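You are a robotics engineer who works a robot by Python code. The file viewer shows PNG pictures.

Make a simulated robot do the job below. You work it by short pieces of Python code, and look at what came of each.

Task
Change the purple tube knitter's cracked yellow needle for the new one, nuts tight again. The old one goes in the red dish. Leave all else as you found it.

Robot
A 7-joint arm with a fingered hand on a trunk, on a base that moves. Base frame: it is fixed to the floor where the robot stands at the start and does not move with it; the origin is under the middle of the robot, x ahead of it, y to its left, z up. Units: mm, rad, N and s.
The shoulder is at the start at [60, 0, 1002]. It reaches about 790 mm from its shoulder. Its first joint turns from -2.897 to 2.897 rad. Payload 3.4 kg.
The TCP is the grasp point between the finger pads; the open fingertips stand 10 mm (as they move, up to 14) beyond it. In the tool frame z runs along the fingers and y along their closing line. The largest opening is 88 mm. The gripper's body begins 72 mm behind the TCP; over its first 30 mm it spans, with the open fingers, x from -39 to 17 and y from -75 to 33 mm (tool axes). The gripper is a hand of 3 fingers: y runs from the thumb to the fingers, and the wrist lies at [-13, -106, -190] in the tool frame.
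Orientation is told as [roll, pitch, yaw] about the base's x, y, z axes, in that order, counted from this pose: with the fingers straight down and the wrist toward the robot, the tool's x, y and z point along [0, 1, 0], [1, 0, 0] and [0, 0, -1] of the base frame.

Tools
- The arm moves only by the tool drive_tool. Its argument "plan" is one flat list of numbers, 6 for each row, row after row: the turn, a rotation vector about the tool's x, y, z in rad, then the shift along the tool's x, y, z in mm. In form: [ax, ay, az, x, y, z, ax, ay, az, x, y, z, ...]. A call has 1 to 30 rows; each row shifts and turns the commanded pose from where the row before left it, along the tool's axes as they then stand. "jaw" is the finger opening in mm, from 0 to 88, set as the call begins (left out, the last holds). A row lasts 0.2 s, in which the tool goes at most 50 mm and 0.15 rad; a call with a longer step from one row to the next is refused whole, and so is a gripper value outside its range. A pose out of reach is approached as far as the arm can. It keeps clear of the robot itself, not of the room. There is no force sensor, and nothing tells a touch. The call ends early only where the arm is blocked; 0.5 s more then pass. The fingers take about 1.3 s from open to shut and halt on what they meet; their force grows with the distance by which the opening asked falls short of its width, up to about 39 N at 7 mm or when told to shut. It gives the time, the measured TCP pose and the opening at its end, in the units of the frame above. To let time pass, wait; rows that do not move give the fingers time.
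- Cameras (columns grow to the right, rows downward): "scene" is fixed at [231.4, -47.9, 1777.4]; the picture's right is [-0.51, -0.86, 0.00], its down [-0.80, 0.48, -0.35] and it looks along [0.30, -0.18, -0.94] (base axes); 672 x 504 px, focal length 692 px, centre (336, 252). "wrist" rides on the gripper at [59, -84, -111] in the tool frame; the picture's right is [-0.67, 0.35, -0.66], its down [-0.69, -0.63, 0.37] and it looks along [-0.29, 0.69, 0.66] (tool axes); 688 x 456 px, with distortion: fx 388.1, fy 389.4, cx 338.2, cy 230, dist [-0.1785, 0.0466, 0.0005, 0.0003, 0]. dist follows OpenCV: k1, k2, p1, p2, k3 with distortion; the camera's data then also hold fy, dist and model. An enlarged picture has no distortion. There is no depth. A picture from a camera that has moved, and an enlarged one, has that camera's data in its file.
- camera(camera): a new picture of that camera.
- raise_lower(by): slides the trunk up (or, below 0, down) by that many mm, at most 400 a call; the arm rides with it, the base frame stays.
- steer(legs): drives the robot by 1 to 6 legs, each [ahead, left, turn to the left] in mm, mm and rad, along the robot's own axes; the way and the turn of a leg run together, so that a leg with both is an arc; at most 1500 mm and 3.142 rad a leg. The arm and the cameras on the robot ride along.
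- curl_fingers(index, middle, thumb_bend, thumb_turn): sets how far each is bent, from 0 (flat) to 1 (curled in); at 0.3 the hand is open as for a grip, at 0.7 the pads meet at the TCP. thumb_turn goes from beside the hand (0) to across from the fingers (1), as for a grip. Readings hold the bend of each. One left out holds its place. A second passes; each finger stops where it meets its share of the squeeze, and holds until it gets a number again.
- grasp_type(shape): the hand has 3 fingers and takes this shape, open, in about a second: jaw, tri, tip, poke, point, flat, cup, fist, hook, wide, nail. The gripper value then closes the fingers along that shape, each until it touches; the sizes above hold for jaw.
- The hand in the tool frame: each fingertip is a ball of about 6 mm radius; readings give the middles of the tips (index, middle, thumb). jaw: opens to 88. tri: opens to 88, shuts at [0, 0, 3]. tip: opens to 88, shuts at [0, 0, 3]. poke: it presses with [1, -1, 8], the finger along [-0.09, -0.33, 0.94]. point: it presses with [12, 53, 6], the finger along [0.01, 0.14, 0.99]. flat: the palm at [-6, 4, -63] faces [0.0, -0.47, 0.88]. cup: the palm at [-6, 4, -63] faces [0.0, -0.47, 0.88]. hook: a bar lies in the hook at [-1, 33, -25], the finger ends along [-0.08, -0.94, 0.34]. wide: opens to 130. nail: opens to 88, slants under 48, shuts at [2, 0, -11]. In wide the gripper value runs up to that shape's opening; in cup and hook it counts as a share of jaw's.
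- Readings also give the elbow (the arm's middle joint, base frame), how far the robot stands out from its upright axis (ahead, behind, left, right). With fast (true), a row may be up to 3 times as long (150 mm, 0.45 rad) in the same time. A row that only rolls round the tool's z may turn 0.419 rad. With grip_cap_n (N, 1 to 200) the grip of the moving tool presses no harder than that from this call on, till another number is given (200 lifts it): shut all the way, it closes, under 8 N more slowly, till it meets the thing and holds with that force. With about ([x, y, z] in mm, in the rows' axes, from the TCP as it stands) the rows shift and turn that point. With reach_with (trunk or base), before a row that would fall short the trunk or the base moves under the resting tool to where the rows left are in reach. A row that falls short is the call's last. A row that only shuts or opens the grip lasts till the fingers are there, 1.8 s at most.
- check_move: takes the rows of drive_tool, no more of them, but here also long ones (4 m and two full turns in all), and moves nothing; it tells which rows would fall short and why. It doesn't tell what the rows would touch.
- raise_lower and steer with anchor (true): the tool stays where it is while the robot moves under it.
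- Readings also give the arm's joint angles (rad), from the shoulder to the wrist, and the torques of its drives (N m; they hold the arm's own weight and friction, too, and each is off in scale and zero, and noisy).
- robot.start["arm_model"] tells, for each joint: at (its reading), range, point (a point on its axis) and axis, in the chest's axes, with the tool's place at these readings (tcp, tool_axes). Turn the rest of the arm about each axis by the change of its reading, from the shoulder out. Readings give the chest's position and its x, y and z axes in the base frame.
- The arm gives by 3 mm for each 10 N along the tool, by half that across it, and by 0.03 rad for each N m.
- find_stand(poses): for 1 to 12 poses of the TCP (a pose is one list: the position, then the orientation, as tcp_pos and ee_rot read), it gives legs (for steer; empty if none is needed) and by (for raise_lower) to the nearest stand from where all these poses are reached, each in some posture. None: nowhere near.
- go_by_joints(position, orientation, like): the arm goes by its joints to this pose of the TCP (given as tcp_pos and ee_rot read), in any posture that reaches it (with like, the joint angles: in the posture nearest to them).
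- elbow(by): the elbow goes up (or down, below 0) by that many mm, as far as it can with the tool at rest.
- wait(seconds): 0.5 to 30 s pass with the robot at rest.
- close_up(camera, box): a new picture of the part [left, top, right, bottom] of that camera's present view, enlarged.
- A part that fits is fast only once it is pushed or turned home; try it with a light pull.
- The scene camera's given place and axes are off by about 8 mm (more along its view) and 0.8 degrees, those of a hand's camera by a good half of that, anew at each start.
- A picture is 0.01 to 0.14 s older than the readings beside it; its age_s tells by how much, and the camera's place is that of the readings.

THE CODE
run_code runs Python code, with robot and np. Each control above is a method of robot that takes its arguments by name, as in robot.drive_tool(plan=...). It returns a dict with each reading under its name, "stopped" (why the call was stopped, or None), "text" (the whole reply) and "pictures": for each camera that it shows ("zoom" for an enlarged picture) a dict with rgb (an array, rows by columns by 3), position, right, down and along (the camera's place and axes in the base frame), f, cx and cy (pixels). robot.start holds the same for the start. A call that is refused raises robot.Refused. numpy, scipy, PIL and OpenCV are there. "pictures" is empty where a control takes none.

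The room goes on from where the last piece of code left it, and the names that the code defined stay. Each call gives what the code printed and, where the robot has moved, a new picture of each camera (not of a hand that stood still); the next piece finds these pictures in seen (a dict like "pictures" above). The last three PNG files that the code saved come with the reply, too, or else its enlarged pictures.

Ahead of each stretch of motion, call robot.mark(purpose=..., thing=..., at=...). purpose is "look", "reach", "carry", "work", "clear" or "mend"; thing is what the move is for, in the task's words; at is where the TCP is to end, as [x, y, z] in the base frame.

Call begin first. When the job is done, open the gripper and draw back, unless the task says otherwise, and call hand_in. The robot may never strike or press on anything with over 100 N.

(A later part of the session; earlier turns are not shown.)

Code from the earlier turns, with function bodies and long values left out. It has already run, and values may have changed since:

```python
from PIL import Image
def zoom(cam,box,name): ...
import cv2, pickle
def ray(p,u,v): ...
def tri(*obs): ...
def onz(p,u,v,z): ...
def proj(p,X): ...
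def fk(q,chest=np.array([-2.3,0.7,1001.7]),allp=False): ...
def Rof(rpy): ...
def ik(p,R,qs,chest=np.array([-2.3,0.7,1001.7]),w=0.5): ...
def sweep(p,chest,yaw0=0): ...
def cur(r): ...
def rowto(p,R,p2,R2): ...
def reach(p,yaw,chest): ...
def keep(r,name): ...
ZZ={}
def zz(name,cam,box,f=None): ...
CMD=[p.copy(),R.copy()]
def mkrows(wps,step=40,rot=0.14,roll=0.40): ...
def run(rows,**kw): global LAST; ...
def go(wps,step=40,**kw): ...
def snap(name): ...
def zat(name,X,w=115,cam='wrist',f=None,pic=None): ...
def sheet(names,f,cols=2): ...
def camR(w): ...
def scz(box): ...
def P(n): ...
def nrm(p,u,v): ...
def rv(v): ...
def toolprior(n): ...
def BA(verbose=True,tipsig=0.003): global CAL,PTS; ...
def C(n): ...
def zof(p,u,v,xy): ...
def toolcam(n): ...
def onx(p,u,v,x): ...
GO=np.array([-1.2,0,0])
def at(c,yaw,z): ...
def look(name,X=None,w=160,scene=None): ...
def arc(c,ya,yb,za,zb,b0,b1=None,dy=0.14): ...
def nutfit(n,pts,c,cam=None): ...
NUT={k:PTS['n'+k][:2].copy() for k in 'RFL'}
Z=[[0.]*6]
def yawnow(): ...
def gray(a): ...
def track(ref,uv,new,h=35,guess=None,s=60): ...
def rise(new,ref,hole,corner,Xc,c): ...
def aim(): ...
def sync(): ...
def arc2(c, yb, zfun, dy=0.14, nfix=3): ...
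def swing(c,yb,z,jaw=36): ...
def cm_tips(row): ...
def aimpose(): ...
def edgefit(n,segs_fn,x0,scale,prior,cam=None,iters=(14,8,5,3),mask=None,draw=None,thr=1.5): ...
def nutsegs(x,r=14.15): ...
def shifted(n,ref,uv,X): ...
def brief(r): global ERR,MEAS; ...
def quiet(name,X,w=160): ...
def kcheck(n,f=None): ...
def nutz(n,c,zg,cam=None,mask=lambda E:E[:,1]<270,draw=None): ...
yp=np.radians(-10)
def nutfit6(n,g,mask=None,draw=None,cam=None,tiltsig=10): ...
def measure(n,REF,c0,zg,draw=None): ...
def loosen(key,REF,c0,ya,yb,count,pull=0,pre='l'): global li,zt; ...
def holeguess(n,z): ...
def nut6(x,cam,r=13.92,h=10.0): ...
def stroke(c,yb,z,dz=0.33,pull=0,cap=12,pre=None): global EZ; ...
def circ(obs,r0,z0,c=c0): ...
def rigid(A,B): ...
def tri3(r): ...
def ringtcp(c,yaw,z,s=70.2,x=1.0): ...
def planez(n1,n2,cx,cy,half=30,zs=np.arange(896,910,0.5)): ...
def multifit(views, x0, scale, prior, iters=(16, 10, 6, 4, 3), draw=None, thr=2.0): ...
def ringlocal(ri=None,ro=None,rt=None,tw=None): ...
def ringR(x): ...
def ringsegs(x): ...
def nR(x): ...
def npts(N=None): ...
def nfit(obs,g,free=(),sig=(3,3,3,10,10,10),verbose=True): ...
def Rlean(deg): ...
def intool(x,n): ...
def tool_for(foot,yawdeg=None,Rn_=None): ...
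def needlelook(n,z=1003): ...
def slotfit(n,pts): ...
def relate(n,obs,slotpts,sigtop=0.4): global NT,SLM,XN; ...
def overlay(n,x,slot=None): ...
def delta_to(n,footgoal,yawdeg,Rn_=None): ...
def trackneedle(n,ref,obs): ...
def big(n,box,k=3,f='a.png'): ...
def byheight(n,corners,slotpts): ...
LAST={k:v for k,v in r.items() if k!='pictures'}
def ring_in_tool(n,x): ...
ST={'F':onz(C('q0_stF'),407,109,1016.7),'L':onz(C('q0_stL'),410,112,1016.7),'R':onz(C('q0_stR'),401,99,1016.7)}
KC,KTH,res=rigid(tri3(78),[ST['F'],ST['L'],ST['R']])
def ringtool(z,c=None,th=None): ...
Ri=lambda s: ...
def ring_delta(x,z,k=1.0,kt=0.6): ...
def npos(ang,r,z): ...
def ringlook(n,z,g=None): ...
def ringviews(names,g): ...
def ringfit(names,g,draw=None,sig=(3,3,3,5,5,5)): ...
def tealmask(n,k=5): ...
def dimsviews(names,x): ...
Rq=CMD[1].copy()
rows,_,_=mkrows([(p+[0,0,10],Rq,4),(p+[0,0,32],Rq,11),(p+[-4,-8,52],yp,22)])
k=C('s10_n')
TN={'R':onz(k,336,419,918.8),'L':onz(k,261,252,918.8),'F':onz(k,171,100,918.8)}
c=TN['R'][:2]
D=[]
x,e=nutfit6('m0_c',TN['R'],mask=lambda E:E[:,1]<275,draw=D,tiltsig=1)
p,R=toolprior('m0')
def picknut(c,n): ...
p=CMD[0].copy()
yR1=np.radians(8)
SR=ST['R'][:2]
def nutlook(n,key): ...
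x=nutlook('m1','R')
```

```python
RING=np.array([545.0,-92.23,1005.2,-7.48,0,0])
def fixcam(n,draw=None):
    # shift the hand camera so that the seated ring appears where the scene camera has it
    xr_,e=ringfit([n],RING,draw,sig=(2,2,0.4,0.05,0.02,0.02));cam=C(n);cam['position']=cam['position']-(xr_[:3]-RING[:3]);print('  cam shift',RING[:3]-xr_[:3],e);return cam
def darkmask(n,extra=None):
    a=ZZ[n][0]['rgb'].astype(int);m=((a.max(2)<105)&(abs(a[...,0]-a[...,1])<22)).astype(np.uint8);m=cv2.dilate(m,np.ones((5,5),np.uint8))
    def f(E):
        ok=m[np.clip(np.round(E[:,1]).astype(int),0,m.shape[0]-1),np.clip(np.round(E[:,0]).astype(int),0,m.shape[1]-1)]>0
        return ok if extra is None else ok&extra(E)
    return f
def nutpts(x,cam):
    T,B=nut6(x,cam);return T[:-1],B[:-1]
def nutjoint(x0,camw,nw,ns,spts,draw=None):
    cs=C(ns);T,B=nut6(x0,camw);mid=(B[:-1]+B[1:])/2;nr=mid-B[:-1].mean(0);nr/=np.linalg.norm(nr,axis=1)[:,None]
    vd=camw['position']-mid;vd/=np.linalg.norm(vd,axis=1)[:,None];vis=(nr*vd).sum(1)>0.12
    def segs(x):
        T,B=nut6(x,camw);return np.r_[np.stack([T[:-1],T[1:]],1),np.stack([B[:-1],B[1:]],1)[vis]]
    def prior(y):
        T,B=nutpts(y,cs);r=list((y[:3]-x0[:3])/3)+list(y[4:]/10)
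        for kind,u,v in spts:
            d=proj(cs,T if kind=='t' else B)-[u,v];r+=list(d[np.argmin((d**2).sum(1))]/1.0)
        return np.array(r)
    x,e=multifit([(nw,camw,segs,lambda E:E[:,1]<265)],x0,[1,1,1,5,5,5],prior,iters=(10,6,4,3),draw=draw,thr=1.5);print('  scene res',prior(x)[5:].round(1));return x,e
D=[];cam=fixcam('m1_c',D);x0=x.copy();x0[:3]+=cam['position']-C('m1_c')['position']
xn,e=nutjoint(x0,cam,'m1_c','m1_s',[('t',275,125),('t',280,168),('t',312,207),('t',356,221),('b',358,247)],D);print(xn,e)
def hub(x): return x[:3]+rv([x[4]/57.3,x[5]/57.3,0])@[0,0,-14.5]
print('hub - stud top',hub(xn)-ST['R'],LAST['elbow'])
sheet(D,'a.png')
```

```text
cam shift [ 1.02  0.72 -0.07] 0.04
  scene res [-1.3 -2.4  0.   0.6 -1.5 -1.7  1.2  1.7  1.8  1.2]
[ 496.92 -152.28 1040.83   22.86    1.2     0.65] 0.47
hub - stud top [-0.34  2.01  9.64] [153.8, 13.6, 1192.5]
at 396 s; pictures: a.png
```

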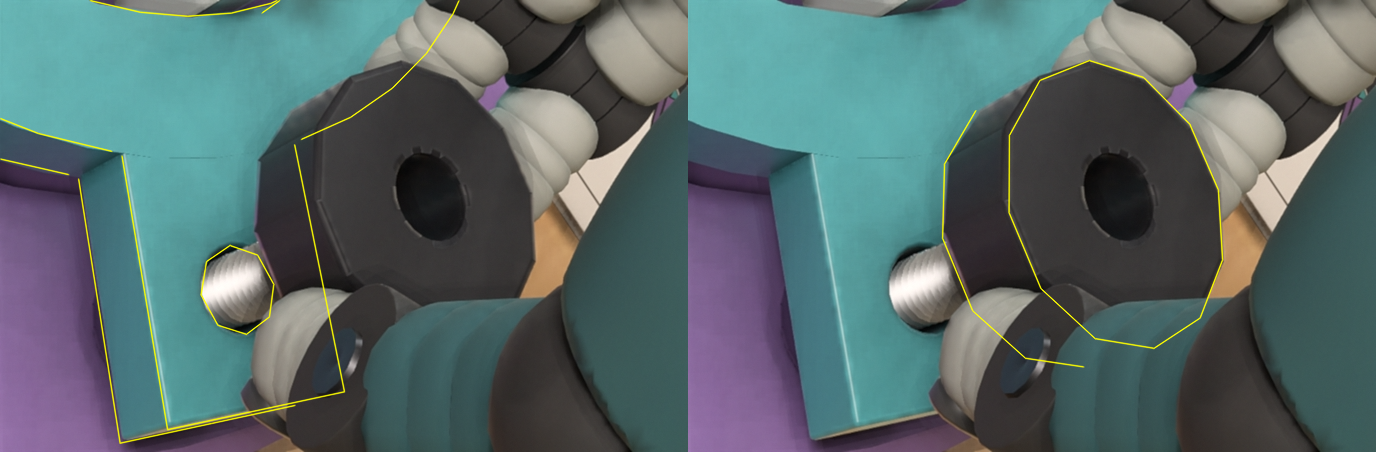

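```python
robot.mark(purpose='work',thing='right nut: set on its stud and screw tight',at=[497,-154,1018])
p=CMD[0].copy()+[-0.2,-1.3,0];Rq=CMD[1].copy()
go([(p+[0,0,-4],Rq,2),(p+[0,0,-7],Rq,1.5)])
def nutcheck(n,key,g):
    d=snap(n);zat(n+'_c',CMD[0]+[0,0,-8],w=170,pic=d['w']);zat(n+'_s',ST[key]+[0,0,5],w=84,cam='scene')
    p,R=toolprior(n);cam=fixcam(n+'_c');sh=cam['position']-C(n+'_c')['position'];D=[]
    x,e=nutfit6(n+'_c',p+sh+R@g,mask=lambda E:E[:,1]<250,draw=D,cam=cam)
    ray_=x[:3]-cam['position'];xz=x.copy();xz[:3]=x[:3]+ray_*((p+sh+R@g)[2]-x[2])/ray_[2]
    print('nut',x,e,'in tool',R.T@(x[:3]-p-sh),'| hub-stud',hub(x)-ST[key],'at grip height',hub(xz)-ST[key])
    sheet([D[0],n+'_s'],'a.png');return x
x=nutcheck('m2','R',np.array([1.2,0.4,-4.3]))
```

```text
t 397.7 tcp [ 496.9 -155.2 1030. ] rpy [ 0.1 -0.   8. ] meas-aim [-0.7 -0.5  1.6] aim-want [0.1 0.  0.2] gap 20.5 
  cam shift [0.88 0.78 0.05] 0.02
nut [ 500.19 -153.62 1031.88   19.13   -3.41    0.51] 0.06 in tool [ 0.47  2.54 -1.87] | hub-stud [ 2.98 -0.49  0.71] at grip height [0.87 0.54 3.14]
at 398 s; pictures: scene, wrist, a.png
```

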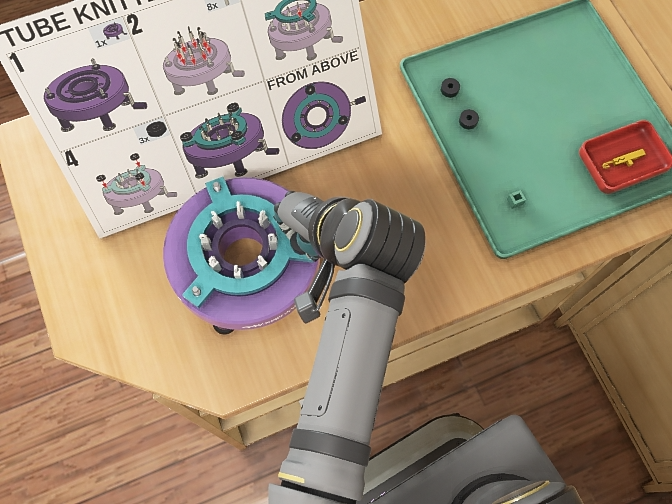

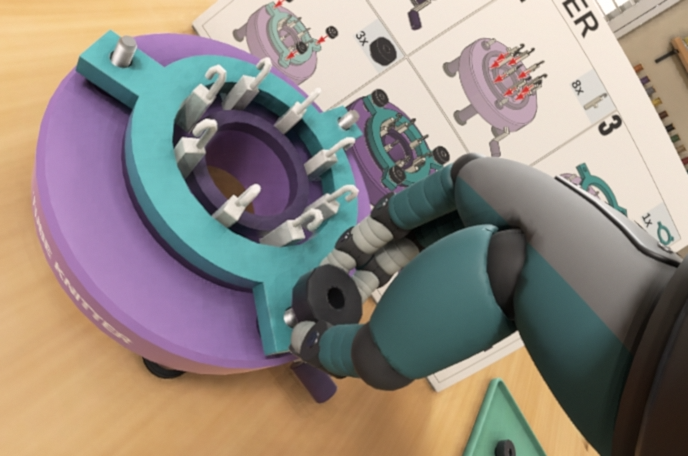

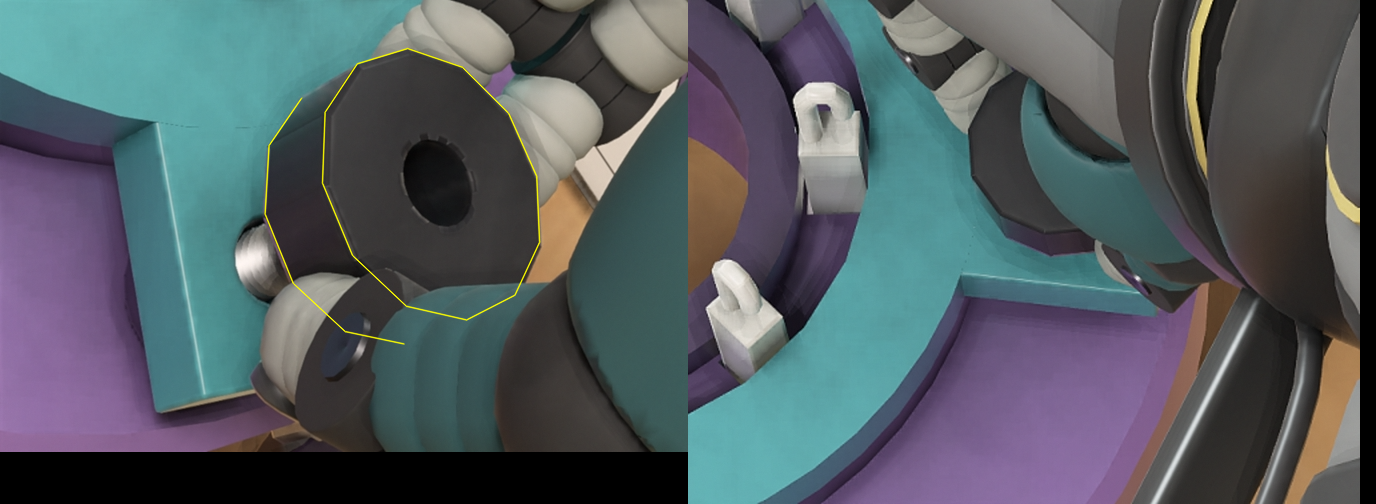

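```python
p=CMD[0].copy()+[-0.6,-0.6,0]
go([(p+[0,0,-1],Rq,0.7),(p+[0,0,-7],Rq,1.2)]);print(LAST['joint torques'],LAST['fingertips'])
x=nutcheck('m3','R',np.array([1.2,0.4,-4.3]))
```

```text
t 399.3 tcp [ 496.8 -155.4 1021.9] rpy [ 0.1 -0.   8. ] meas-aim [ 0.2 -0.4  0.5] aim-want [-0.3  0.4 -0. ] gap 19.8 
[0.29, 7.89, -4.29, -3.39, 0.35, -0.29, -0.02] [[4.3, 16.4, 3.5], [-8.9, 14.1, 3.2], [0.5, -16.9, 1.8]]
  cam shift [ 0.7   0.62 -0.02] 0.02
nut [ 500.45 -154.69 1022.89   21.91   -1.18    0.41] 0.1 in tool [-0.33  2.92 -1.05] | hub-stud [ 3.26 -1.   -8.31] at grip height [ 0.46  0.39 -5.05]
at 399 s; pictures: scene, wrist, a.png
```

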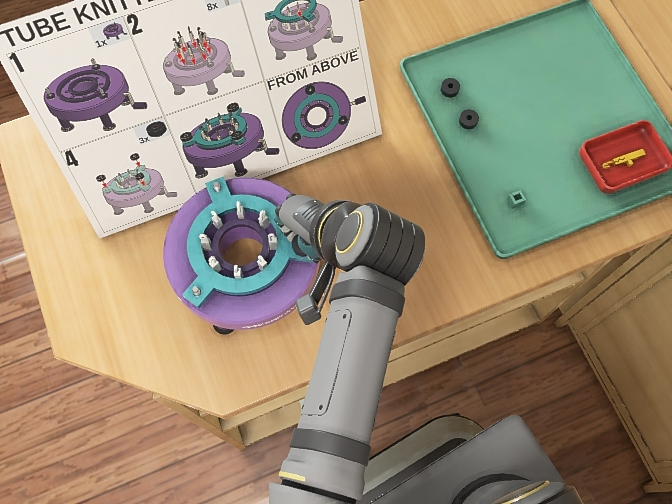

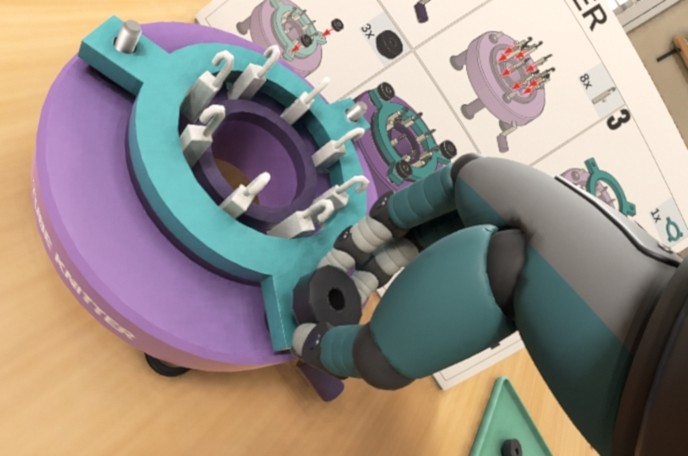

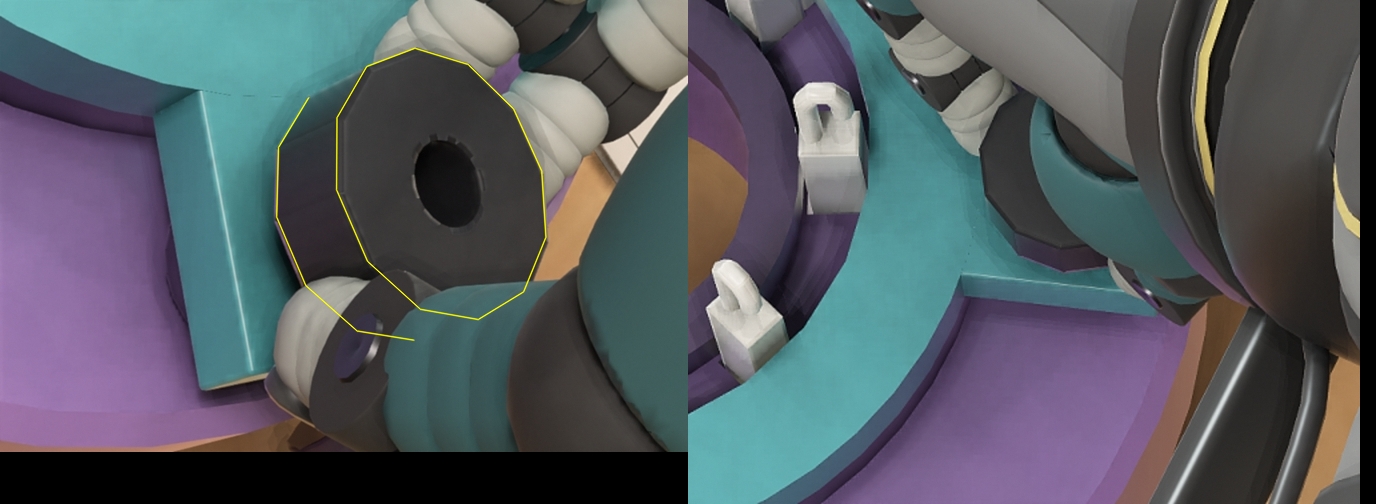

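```python
GO0=np.array([-1.2,0,0])
def firststroke(c,yb,z0,z1):
    global GO
    GO=CMD[1].T@(np.r_[c,CMD[0][2]]-CMD[0]);GO[2]=0;print('offset in tool',GO)
    keepc=[CMD[0].copy(),CMD[1].copy()];head,CMD[0],CMD[1]=mkrows([(np.r_[CMD[0][:2],z0],CMD[1],1.3)])
    rows,_,_=mkrows(arc2(c,yb,lambda s:z0+(z1-z0)*s),rot=0.1499);CMD[0],CMD[1]=keepc
    r=run(head+rows);GO=GO0.copy();return r
def nutstate(n,key,zg,draw=None,c=None):
    c=NUT[key] if c is None else c
    quiet(n,np.r_[c,zg-5]);xr_,e0=ringfit([n+'_c'],RING,None,sig=(2,2,0.3,0.05,0.02,0.02));cam=C(n+'_c');sh=RING[:3]-xr_[:3];cam['position']=cam['position']+sh
    best=None
    for z in (zg-0.8,zg+0.8):
      for a in (0,10,20):
        dd=[];x,e=edgefit(n+'_c',lambda y:nutsegs([c[0],c[1],y[0],y[1]],r=14.0),[z,a],[1,5],lambda y:[],cam,mask=lambda E:E[:,1]<270,draw=dd)
        if best is None or e<best[1]:best=(x,e,dd[0])
    if draw is not None:draw.append(best[2])
    print('  %s nut z %.2f angle %.1f (%.2f) camshift'%(n,best[0][0],best[0][1]%30,best[1]),sh.round(1),'tq',LAST['joint torques'][4:],'tips',LAST['fingertips']);return best[0]
NUT={k:ST[k][:2].copy() for k in 'RLF'}
yR0=np.radians(-110)
firststroke(NUT['R']+[-0.5,-0.3],yR0,1018.0,1017.3)
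D=[];nutstate('t1','R',1023.3,D);kcheck('k9');sheet(D+['k9'],'a.png')
```

```text
offset in tool [0.66 0.03 0.  ]
t 403.5 tcp [ 495.8 -152.4 1020.1] rpy [   0.1   -0.2 -110.2] meas-aim [-0.4  1.7  2.3] aim-want [ 0.2 -0.   0.5] gap 20.1 
  t1 nut z 1023.45 angle 29.9 (0.30) camshift [ 0.5  0.2 -0. ] tq [-0.29, -0.28, 0.1] tips [[4.3, 16.4, 3.5], [-9.9, 13.5, 2.6], [0.5, -16.9, 1.8]]
[('F', [7.0, 11.0], 0.12), ('L', [9.0, -9.0], 0.23), ('text', [-8.0, -2.0], 0.83), ('foot', [-20.0, -20.0], 0.11), ('needle', [-20.0, -17.0], 0.6), ('crank', [-1.0, 5.0], 0.92)]
at 404 s; pictures: scene, wrist, a.png
```

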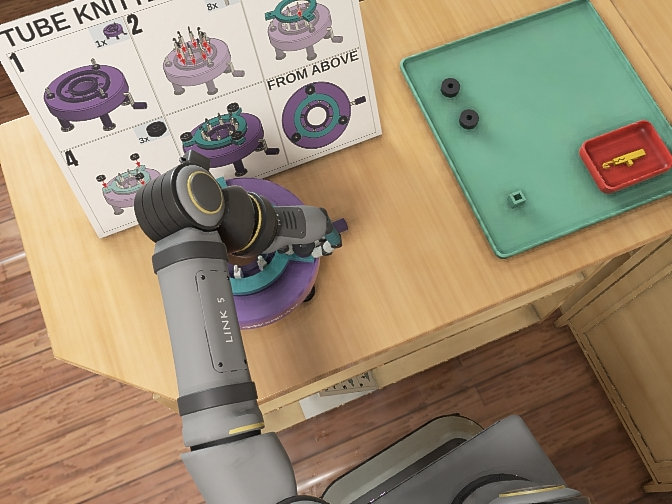

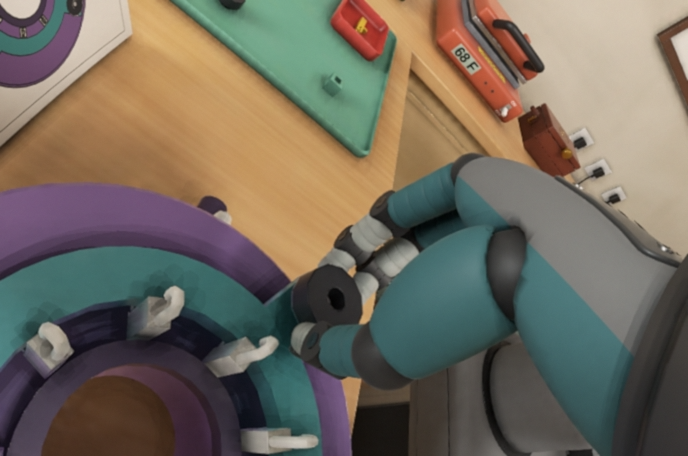

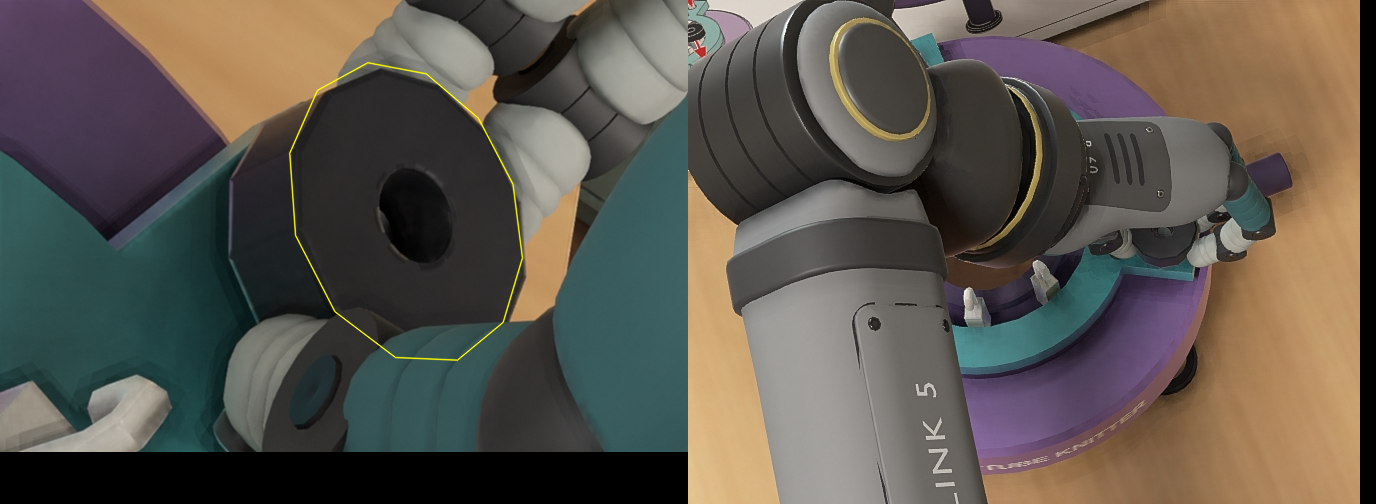

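```python
yR1=np.radians(10);D=[];cR=NUT['R']+[-0.3,-0.3];zt=1023.3
for ti in (2,3):
    swing(cR,yR1,zt-3.8);stroke(cR,yR0,zt-3.8,dz=-0.9,cap=10)
    x=nutstate('t%d'%ti,'R',zt-0.4,D);zt-=0.4
sheet(['t1_c','t2_c','t3_c','g1_c'],'a.png')
```

```text
t 408.2 tcp [ 496.8 -152.7 1019.5] rpy [-0.4 -0.3 10. ] meas-aim [ 0.4  0.  -0.1] aim-want [-0.2  0.4  0. ] gap 36.5 
t 412.6 tcp [ 499.  -155.9 1019.1] rpy [   0.1   -0.3 -110.1] meas-aim [ 0.9 -0.9  0.9] aim-want [ 0.1 -0.3 -0.5] gap 21.6 
  t2 nut z 1025.50 angle 12.9 (0.32) camshift [-1.4 -1.   0. ] tq [0.18, 0.01, 0.03] tips [[5.8, 15.0, 3.5], [-9.0, 14.7, 3.8], [-0.9, -18.3, 1.5]]
t 417.2 tcp [ 496.8 -153.  1019.2] rpy [-0.2  0.1 10. ] meas-aim [ 0.2 -0.8 -0.1] aim-want [0.  0.9 0.2] gap 36.6 
t 421.6 tcp [ 496.6 -154.5 1018.4] rpy [  -0.    -0.2 -110.2] meas-aim [-1.2  0.5  0.7] aim-want [-0.2 -0.3 -0.5] gap 19.8 
  t3 nut z 1022.78 angle 28.4 (0.29) camshift [ 0.2  1.2 -0. ] tq [-0.19, 0.05, 0.05] tips [[4.7, 15.7, 3.2], [-8.3, 15.3, 3.2], [0.4, -16.9, 2.0]]
at 422 s; pictures: scene, wrist, a.png
```

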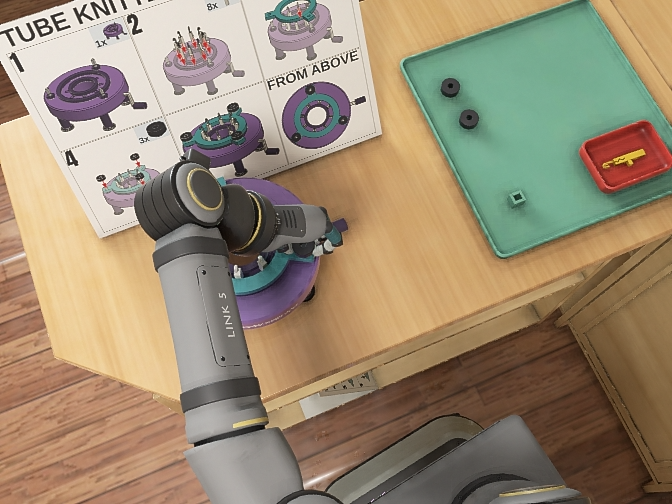

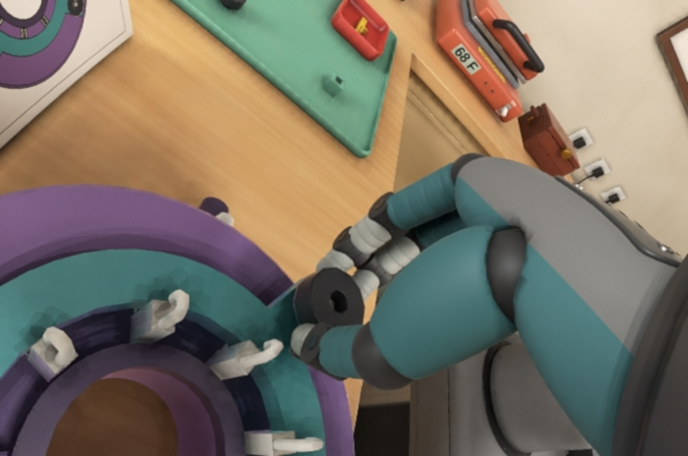

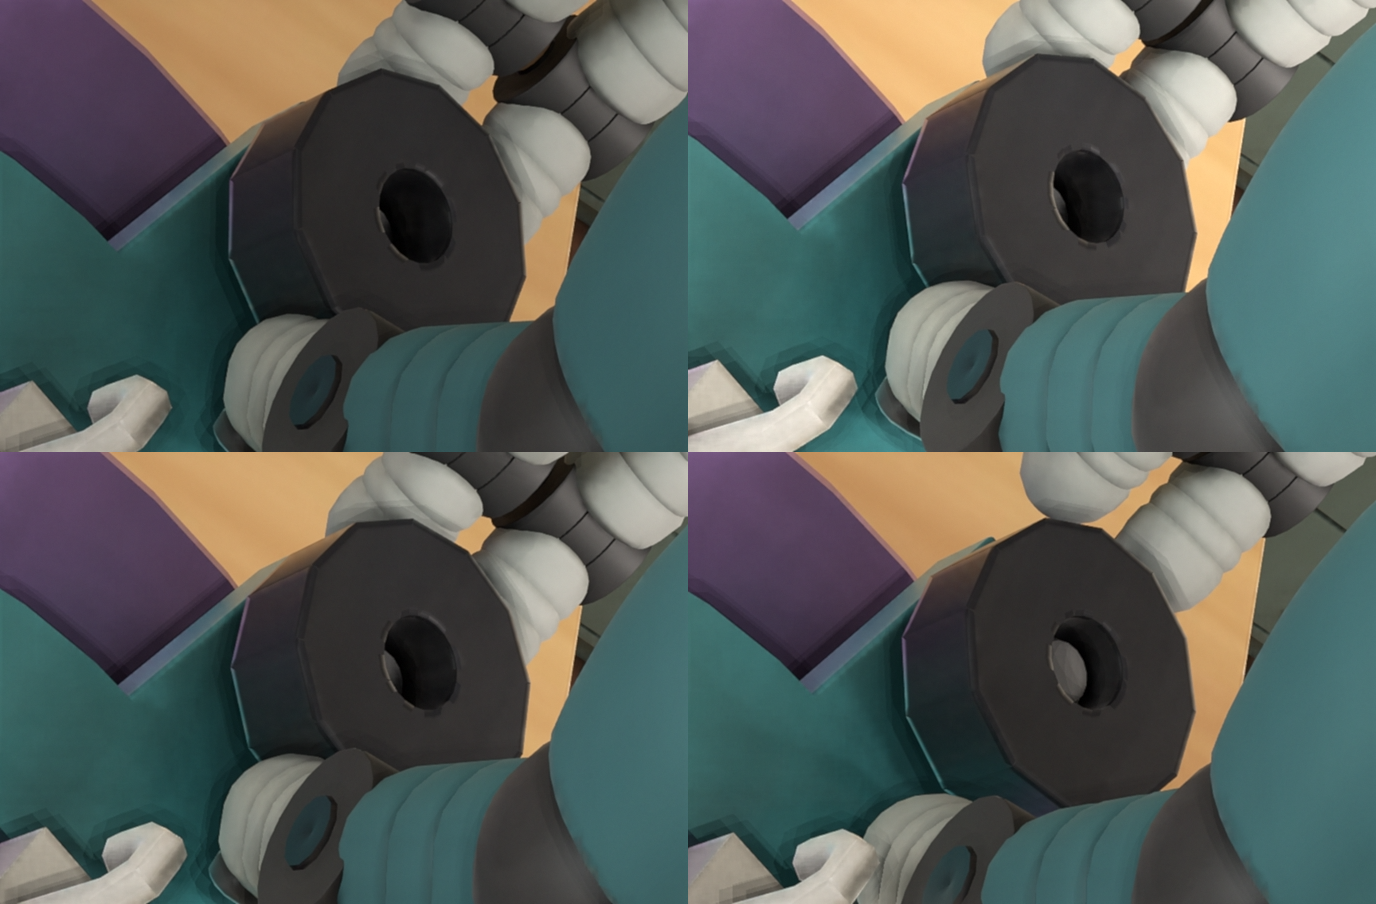

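```python
def nut2d(n,c,zg,draw=None):
    cam=C(n);best=None
    for a in (0,10,20):
        dd=[];x,e=multifit([(n,cam,lambda y:nutsegs([y[0],y[1],zg,y[2]],r=14.05),lambda E:E[:,1]<275)],[c[0],c[1],a],[1,1,5],lambda y:(y[:2]-c)/3,iters=(22,14,8,5,3),draw=dd,thr=1.5)
        if best is None or e<best[1]:best=(x,e,dd[0])
    if draw is not None:draw.append(best[2])
    x=best[0];return proj(cam,[x[0],x[1],zg])[0],x[2]%30,x[:2],best[1]
def height(n,REF,c,zg,draw=None):
    uv,ang,xy,e=nut2d(n,c,zg,draw);k,sc=track(REF['n'],REF['uv'],n,35);cam=C(n)
    Xk=onz(cam,*k,1005.2);X=zof(cam,*uv,Xk[:2]+REF['d']);return X[2]+REF['dz'],ang,Xk[:2]+REF['d'],e,sc
def mkref(n,uv,c,z):
    u_,ang,xy,e=nut2d(n,c,z);Xk=onz(C(n),*uv,1005.2);return dict(n=n,uv=uv,d=xy-Xk[:2],dz=0)
RR=mkref('g1_c',(122,239),np.array([496.8,-155.7]),1020.0)
for n in ['g1','t1','t2','t3']: print(n,height(n+'_c',RR,cR,1020 if n=='g1' else 1023))
def tighten(key,REF,c,ya,yb,count,cap=10,jaw=36,tag='t'):
    global ti,zt,ANG
    for k in range(count):
        ti+=1;n='%s%d'%(tag,ti);dz=1.25*abs(yb-ya)/2/np.pi*0.96
        swing(c,ya,zt-3.6,jaw=jaw);stroke(c,yb,zt-3.6,dz=-dz,cap=cap)
        quiet(n,np.r_[c,zt-5]);z,ang,xy,e,sc=height(n+'_c',REF,c,zt-dz,D)
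        lag=(ang-ANG+np.degrees(abs(yb-ya))+8)%30-8;ANG=ang
        print('  %s z %.2f exp %.2f angle %.1f lag %.1f'%(n,z,zt-dz,ang,lag),'at',xy,e,round(sc,2),'tq',LAST['joint torques'][4:])
        if abs(z-(zt-dz))>1.0 or np.linalg.norm(xy-c)>3.2:print('  check');break
        zt=0.6*(zt-dz)+0.4*z
z,ANG,_,_,_=height('t3_c',RR,cR,1023);zt=1022.7;D=[]
tighten('R',RR,cR,yR1,yR0,5);kcheck('k9');sheet(D[-3:]+['k9'],'a.png')
```

```text
g1 (np.float64(1020.0121994201681), np.float64(29.385492726839235), array([ 496.82, -156.04]), np.float64(0.08), 0.9999980926513672)
t1 (np.float64(1022.8964529417568), np.float64(25.910476115433767), array([ 495.81, -154.11]), np.float64(0.03), 0.9623304605484009)
t2 (np.float64(1022.1586046961471), np.float64(3.0723513007650993), array([ 496.8 , -156.07]), np.float64(0.07), 0.950035810470581)
t3 (np.float64(1021.6774335944812), np.float64(11.330454154670464), array([ 495.91, -155.24]), np.float64(0.01), 0.9532169103622437)
t 426.4 tcp [ 496.  -153.8 1019.4] rpy [-0.  -0.2  9.7] meas-aim [-1.  -1.3  0.5] aim-want [ 0.4  0.6 -0.2] gap 35.2 
t 430.7 tcp [ 498.2 -155.8 1019.3] rpy [  -0.    -0.3 -110.2] meas-aim [ 0.2 -1.  -0.1] aim-want [ 0.1 -0.1  0.6] gap 19.0 
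  t4 z 1021.46 exp 1022.30 angle 20.2 lag 8.9 at [ 496.46 -155.14] 0.03 0.95 tq [-0.41, 0.44, -0.01]
t 435.3 tcp [ 497.2 -154.1 1018.3] rpy [-0.3 -0.  10. ] meas-aim [ 1.  -1.2  0.2] aim-want [-0.4  0.2 -0.3] gap 36.4 
t 439.7 tcp [ 497.8 -153.9 1017.6] rpy [   0.1   -0.1 -110.2] meas-aim [-0.6  1.1 -0.7] aim-want [ 0.5 -0.2  0.4] gap 19.6 
  t5 z 1020.74 exp 1021.57 angle 24.8 lag 4.5 at [ 497.11 -154.48] 0.01 0.96 tq [-0.58, -0.7, 0.2]
t 444.6 tcp [ 495.6 -153.1 1018.4] rpy [ 0.2 -0.2  9.9] meas-aim [-0.6  0.1  0.5] aim-want [-0.5 -0.2  0.2] gap 34.5 
t 449.3 tcp [ 498.4 -154.1 1017.8] rpy [   0.2   -0.  -110. ] meas-aim [-0.1  0.3  0.2] aim-want [0.6 0.3 0.3] gap 19.1 
  t6 z 1020.60 exp 1020.84 angle 29.1 lag 4.3 at [ 496.53 -154.99] 0.05 0.95 tq [-0.5, -0.03, 0.02]
t 454.8 tcp [ 496.7 -153.9 1017.1] rpy [-0.2  0.1 10. ] meas-aim [ 0.7 -0.8 -0.2] aim-want [-0.6  0.   0.1] gap 33.1 
t 459.0 tcp [ 498.8 -153.5 1016.7] rpy [   0.1   -0.2 -110. ] meas-aim [ 0.2  1.9 -0.1] aim-want [ 0.7 -0.6  0.1] gap 18.9 
  t7 z 1021.37 exp 1020.34 angle 7.6 lag 8.5 at [ 498.11 -154.27] 0.08 0.96 tq [-0.68, -0.31, 0.19]
  check
[('F', [13.0, 19.0], 0.16), ('L', [-16.0, 11.0], 0.23), ('text', [18.0, -7.0], 0.26), ('foot', [20.0, -4.0], 0.08), ('needle', [-20.0, -15.0], 0.59), ('crank', [-1.0, 5.0], 0.91)]
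at 459 s; pictures: scene, wrist, a.png
```

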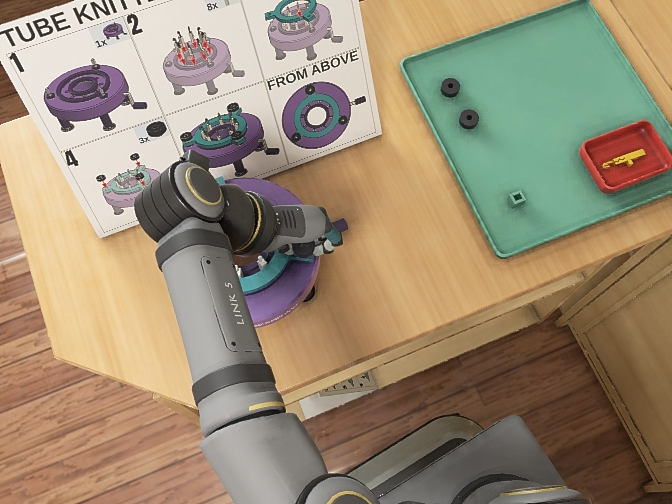

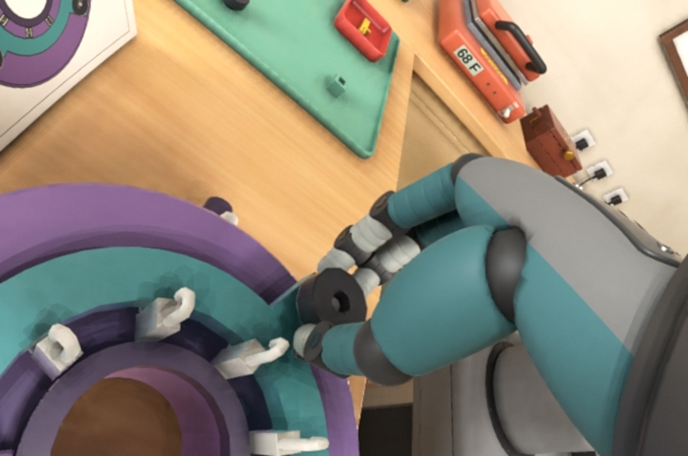

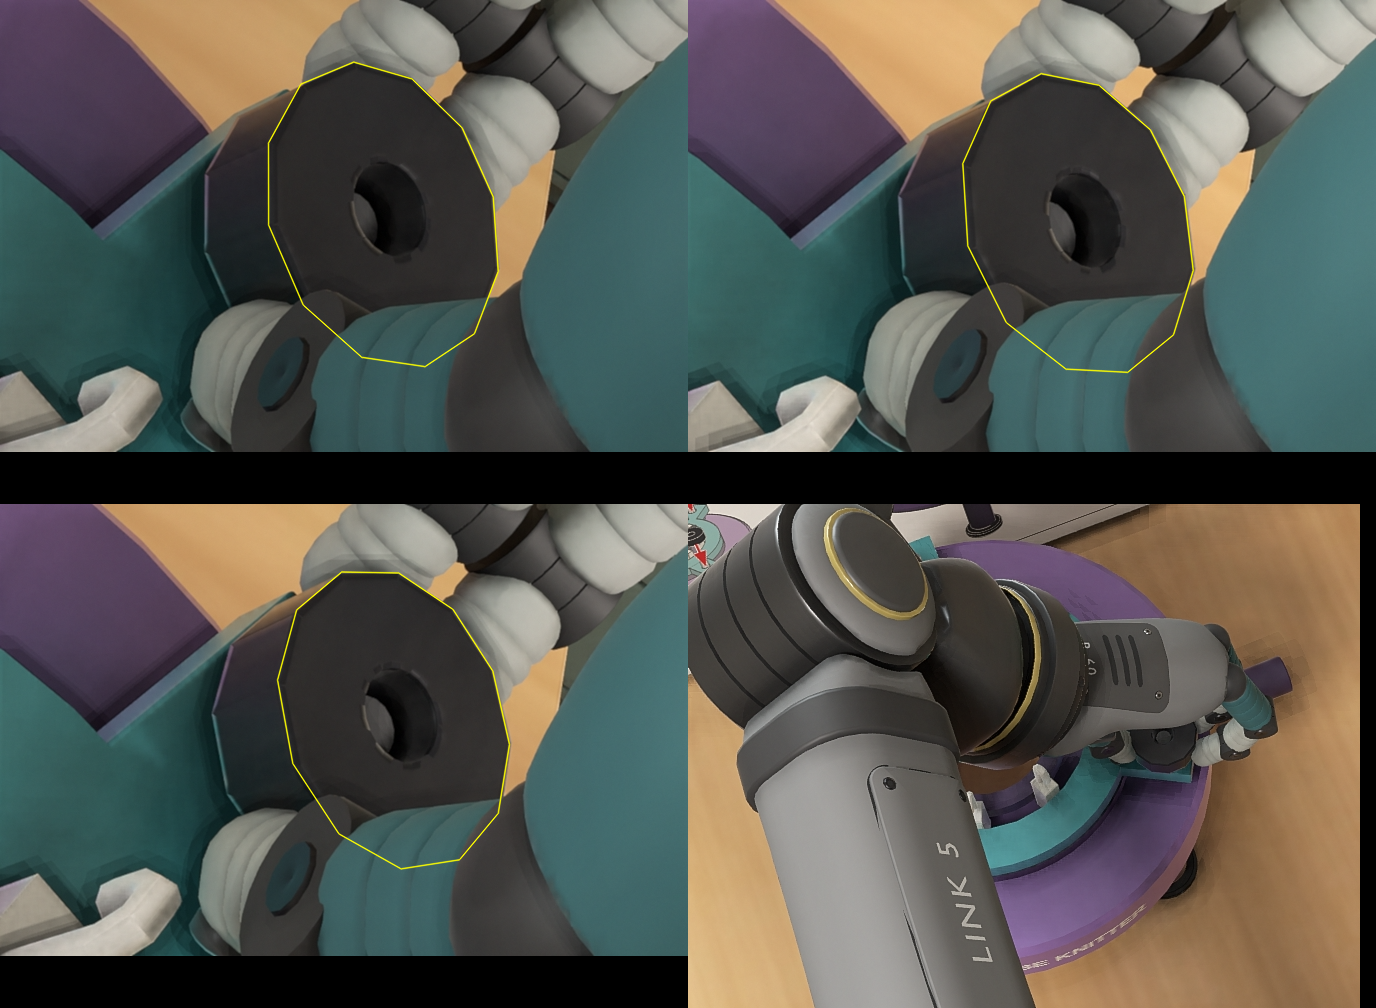

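```python
quiet('cur0',np.r_[cR,1015.5])
sheet(['g1_c','cur0_c'],'a.png')
kcheck('kc0')
```

```text
[('F', [13.0, 19.0], 0.16), ('L', [-20.0, -13.0], 0.19), ('text', [18.0, -7.0], 0.26), ('foot', [20.0, -15.0], 0.08), ('needle', [-20.0, -15.0], 0.58), ('crank', [-1.0, 5.0], 0.91)]
at 459 s; pictures: a.png
```

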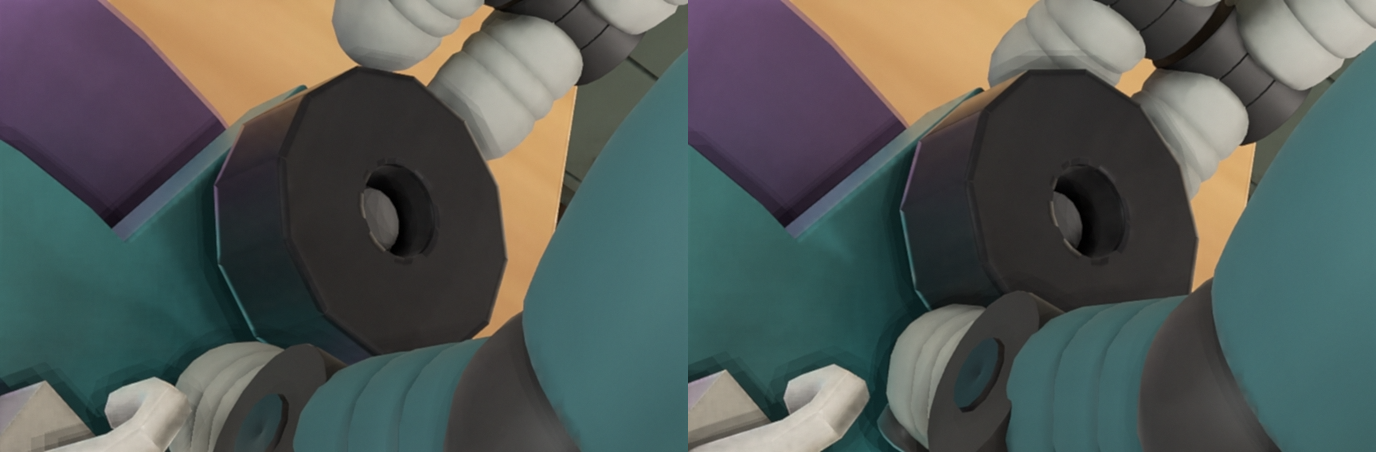

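```python
robot.mark(purpose="work",thing="right nut",at=[498.8,-153.5,1016.7])
D=[]
zt=1020.9
tighten('R',RR,cR,yR1,yR0,1)
sheet(['g1_c','t7_c','t8_c',D[-1]],'a.png')
```

```text
t 463.6 tcp [ 496.9 -152.2 1018.2] rpy [ 0.2 -0.2 10. ] meas-aim [0.5 0.1 0.5] aim-want [-0.2  0.8  0.4] gap 35.1 
t 468.2 tcp [ 498.8 -154.3 1017.1] rpy [   0.2   -0.3 -110.2] meas-aim [0.6 0.5 0.1] aim-want [ 0.3 -0.1  0.1] gap 20.7 
  t8 z 1021.27 exp 1020.50 angle 17.0 lag 9.4 at [ 497.49 -154.13] 0.08 0.96 tq [0.04, 1.1, -0.12]
at 468 s; pictures: scene, wrist, a.png
```

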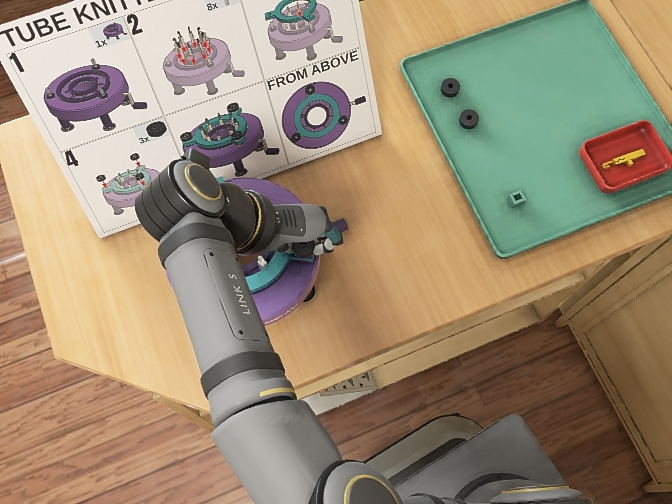

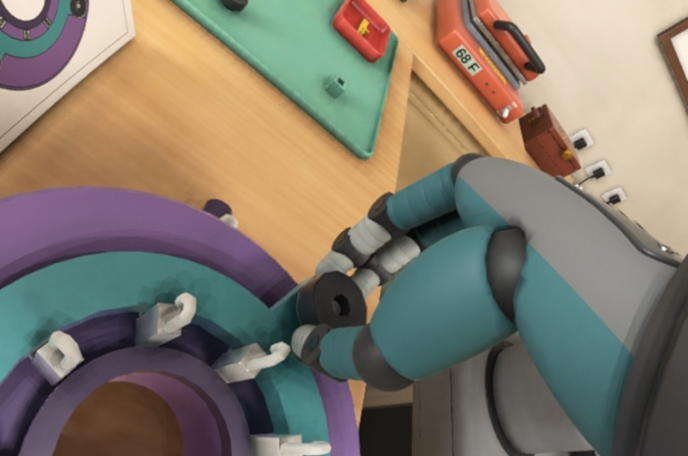

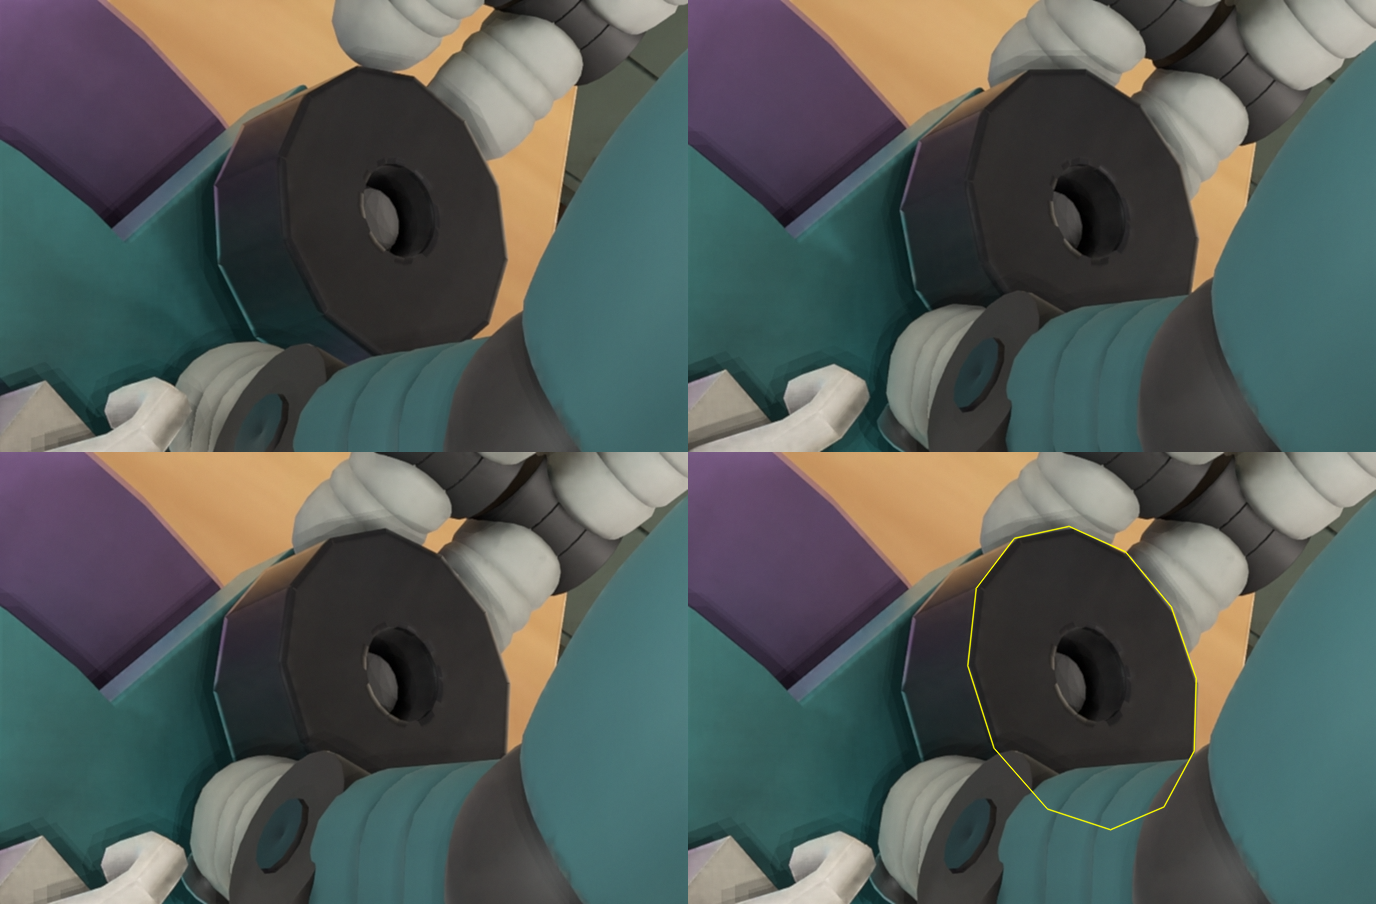

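```python
from scipy.ndimage import map_coordinates,gaussian_filter1d
def cres(n,c,zg=1020.5,plot=False):
    uv,ang,xy,e=nut2d(n,c,zg);cam=C(n)
    X=np.r_[xy,zg];u0=proj(cam,X)[0];u1=proj(cam,X+[0,0,-1])[0];d=(u1-u0);s=np.linalg.norm(d);d=d/s
    im=ZZ[n][0]['rgb'].astype(float).mean(2);t=np.arange(-60,60,0.25);nrm=np.array([-d[1],d[0]])
    pr=np.mean([map_coordinates(im,[(u0[1]+t*d[1]+o*nrm[1]),(u0[0]+t*d[0]+o*nrm[0])],order=1) for o in range(-4,5)],0)
    g=gaussian_filter1d(pr,4,order=1)
    m=(t>-25)&(t<25);i=np.argmax(np.where(m,g,-9))
    m2=(t>25)&(t<55);j=np.argmin(np.where(m2,g,9))
    return t[i],t[j],(t[j]-t[i])/s,t[i]/s,s,pr
import PIL.ImageDraw as ID
for n in ['g1_c']+['t%d_c'%i for i in range(2,9)]:
    try:
        a=cres(n,cR);print(n,np.round(a[:5],2))
    except Exception as e: print(n,e)
```

```text
g1_c [ 1.5  32.75  4.14  0.2   7.55]
t2_c [23.5  34.75  1.52  3.18  7.4 ]
t3_c [21.5  36.5   1.99  2.86  7.52]
t4_c [18.5  34.5   2.15  2.48  7.46]
t5_c [14.75 35.5   2.74  1.95  7.57]
t6_c [12.   36.    3.18  1.59  7.55]
t7_c [ 9.5  35.75  3.43  1.24  7.64]
t8_c [ 7.   36.    3.8   0.92  7.63]
at 468 s; pictures: none, as the robot has not moved
```

```python
def tstroke(key,c,ya,yb,ztop,n,cap=10,jaw=36,ref=0.2):
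    global ANG
    dz=1.25*abs(yb-ya)/2/np.pi*0.93
    swing(c,ya,ztop-3.6,jaw=jaw);stroke(c,yb,ztop-3.6,dz=-dz,cap=cap)
    return gauge(n,c,ztop-dz,np.degrees(abs(yb-ya)),ref)
def gauge(n,c,z,turn,ref=0.2):
    global ANG
    quiet(n,np.r_[c,z-5]);uv,ang,xy,e=nut2d(n+'_c',c,z);a=cres(n+'_c',c,z)
    lag=(ang-ANG+turn+8)%30-8;ANG=ang
    print('  %s gauge %.2f above tight; angle %.1f lag %.1f'%(n,a[3]-ref,ang,lag),'xy',xy,round(e,2),'tq',LAST['joint torques'][4:])
    return a[3]-ref
g=tstroke('R',cR,yR1,yR0,1020.7,'t9')
sheet(['g1_c','t9_c'],'a.png')
```

```text
t 472.9 tcp [ 496.4 -153.6 1016.5] rpy [0.2 0.1 9.9] meas-aim [ 0.  -0.6 -0.5] aim-want [-0.2  0.1 -0.2] gap 36.1 
t 477.5 tcp [ 498.1 -154.1 1016. ] rpy [   0.2    0.  -110.2] meas-aim [-0.2  0.9 -1.6] aim-want [ 0.4 -0.3  0.9] gap 21.0 
  t9 gauge 0.09 above tight; angle 21.2 lag 4.2 xy [ 498.14 -154.12] 0.1 tq [-0.45, -0.27, 0.07]
at 478 s; pictures: scene, wrist, a.png
```

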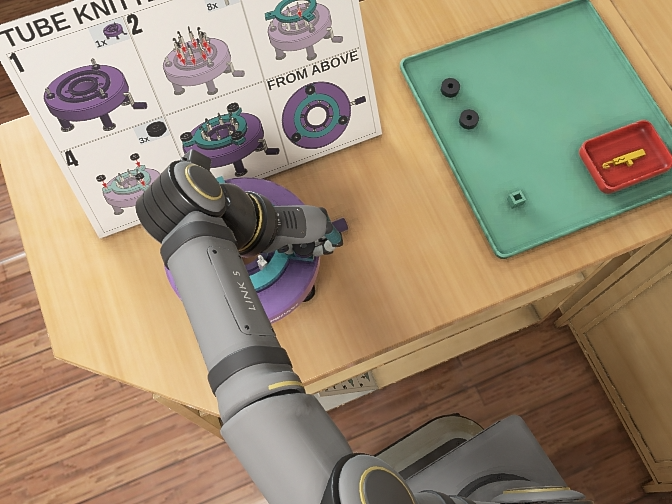

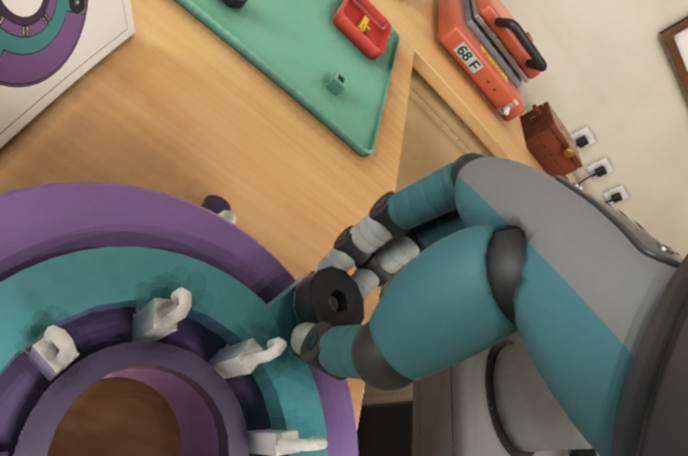

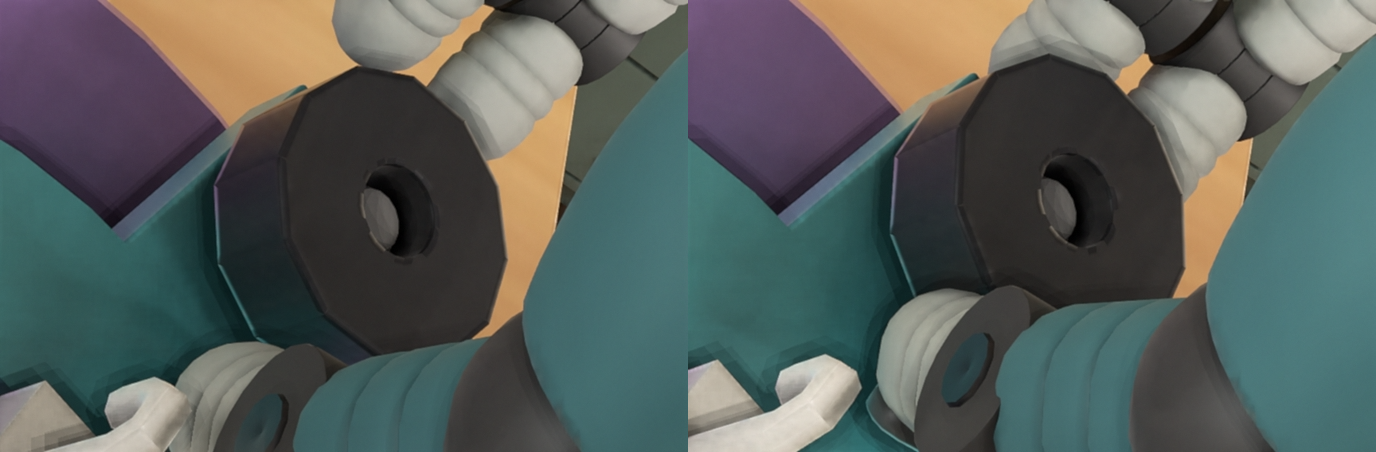

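```python
swing(cR,yR1,1016.6,jaw=36)
stroke(cR,yR1-np.radians(34),1016.6,dz=-0.1,cap=18)
g=gauge('t10a',cR,1020.1,34)
kcheck('kc1')
sheet(['t10a_c','kc1'],'a.png')
```

```text
t 482.6 tcp [ 495.2 -153.4 1016.6] rpy [ 0.1  0.1 10. ] meas-aim [-1.1 -0.7  0.5] aim-want [-0.3  0.4 -0.5] gap 35.1 
t 484.8 tcp [ 497.4 -151.6 1016.9] rpy [ -0.1  -0.2 -24. ] meas-aim [0.5 2.1 0.7] aim-want [-0.3 -0.4 -0.4] gap 18.7 
  t10a gauge 0.26 above tight; angle 25.3 lag 8.1 xy [ 497.35 -154.38] 0.05 tq [-0.34, 0.41, -0.05]
[('F', [4.0, 12.0], 0.3), ('L', [-6.0, -5.0], 0.39), ('text', [-7.0, -2.0], 0.97), ('foot', [-5.0, -3.0], 0.99), ('needle', [-3.0, -4.0], 0.99), ('crank', [-1.0, 4.0], 0.86)]
at 485 s; pictures: scene, wrist, a.png
```

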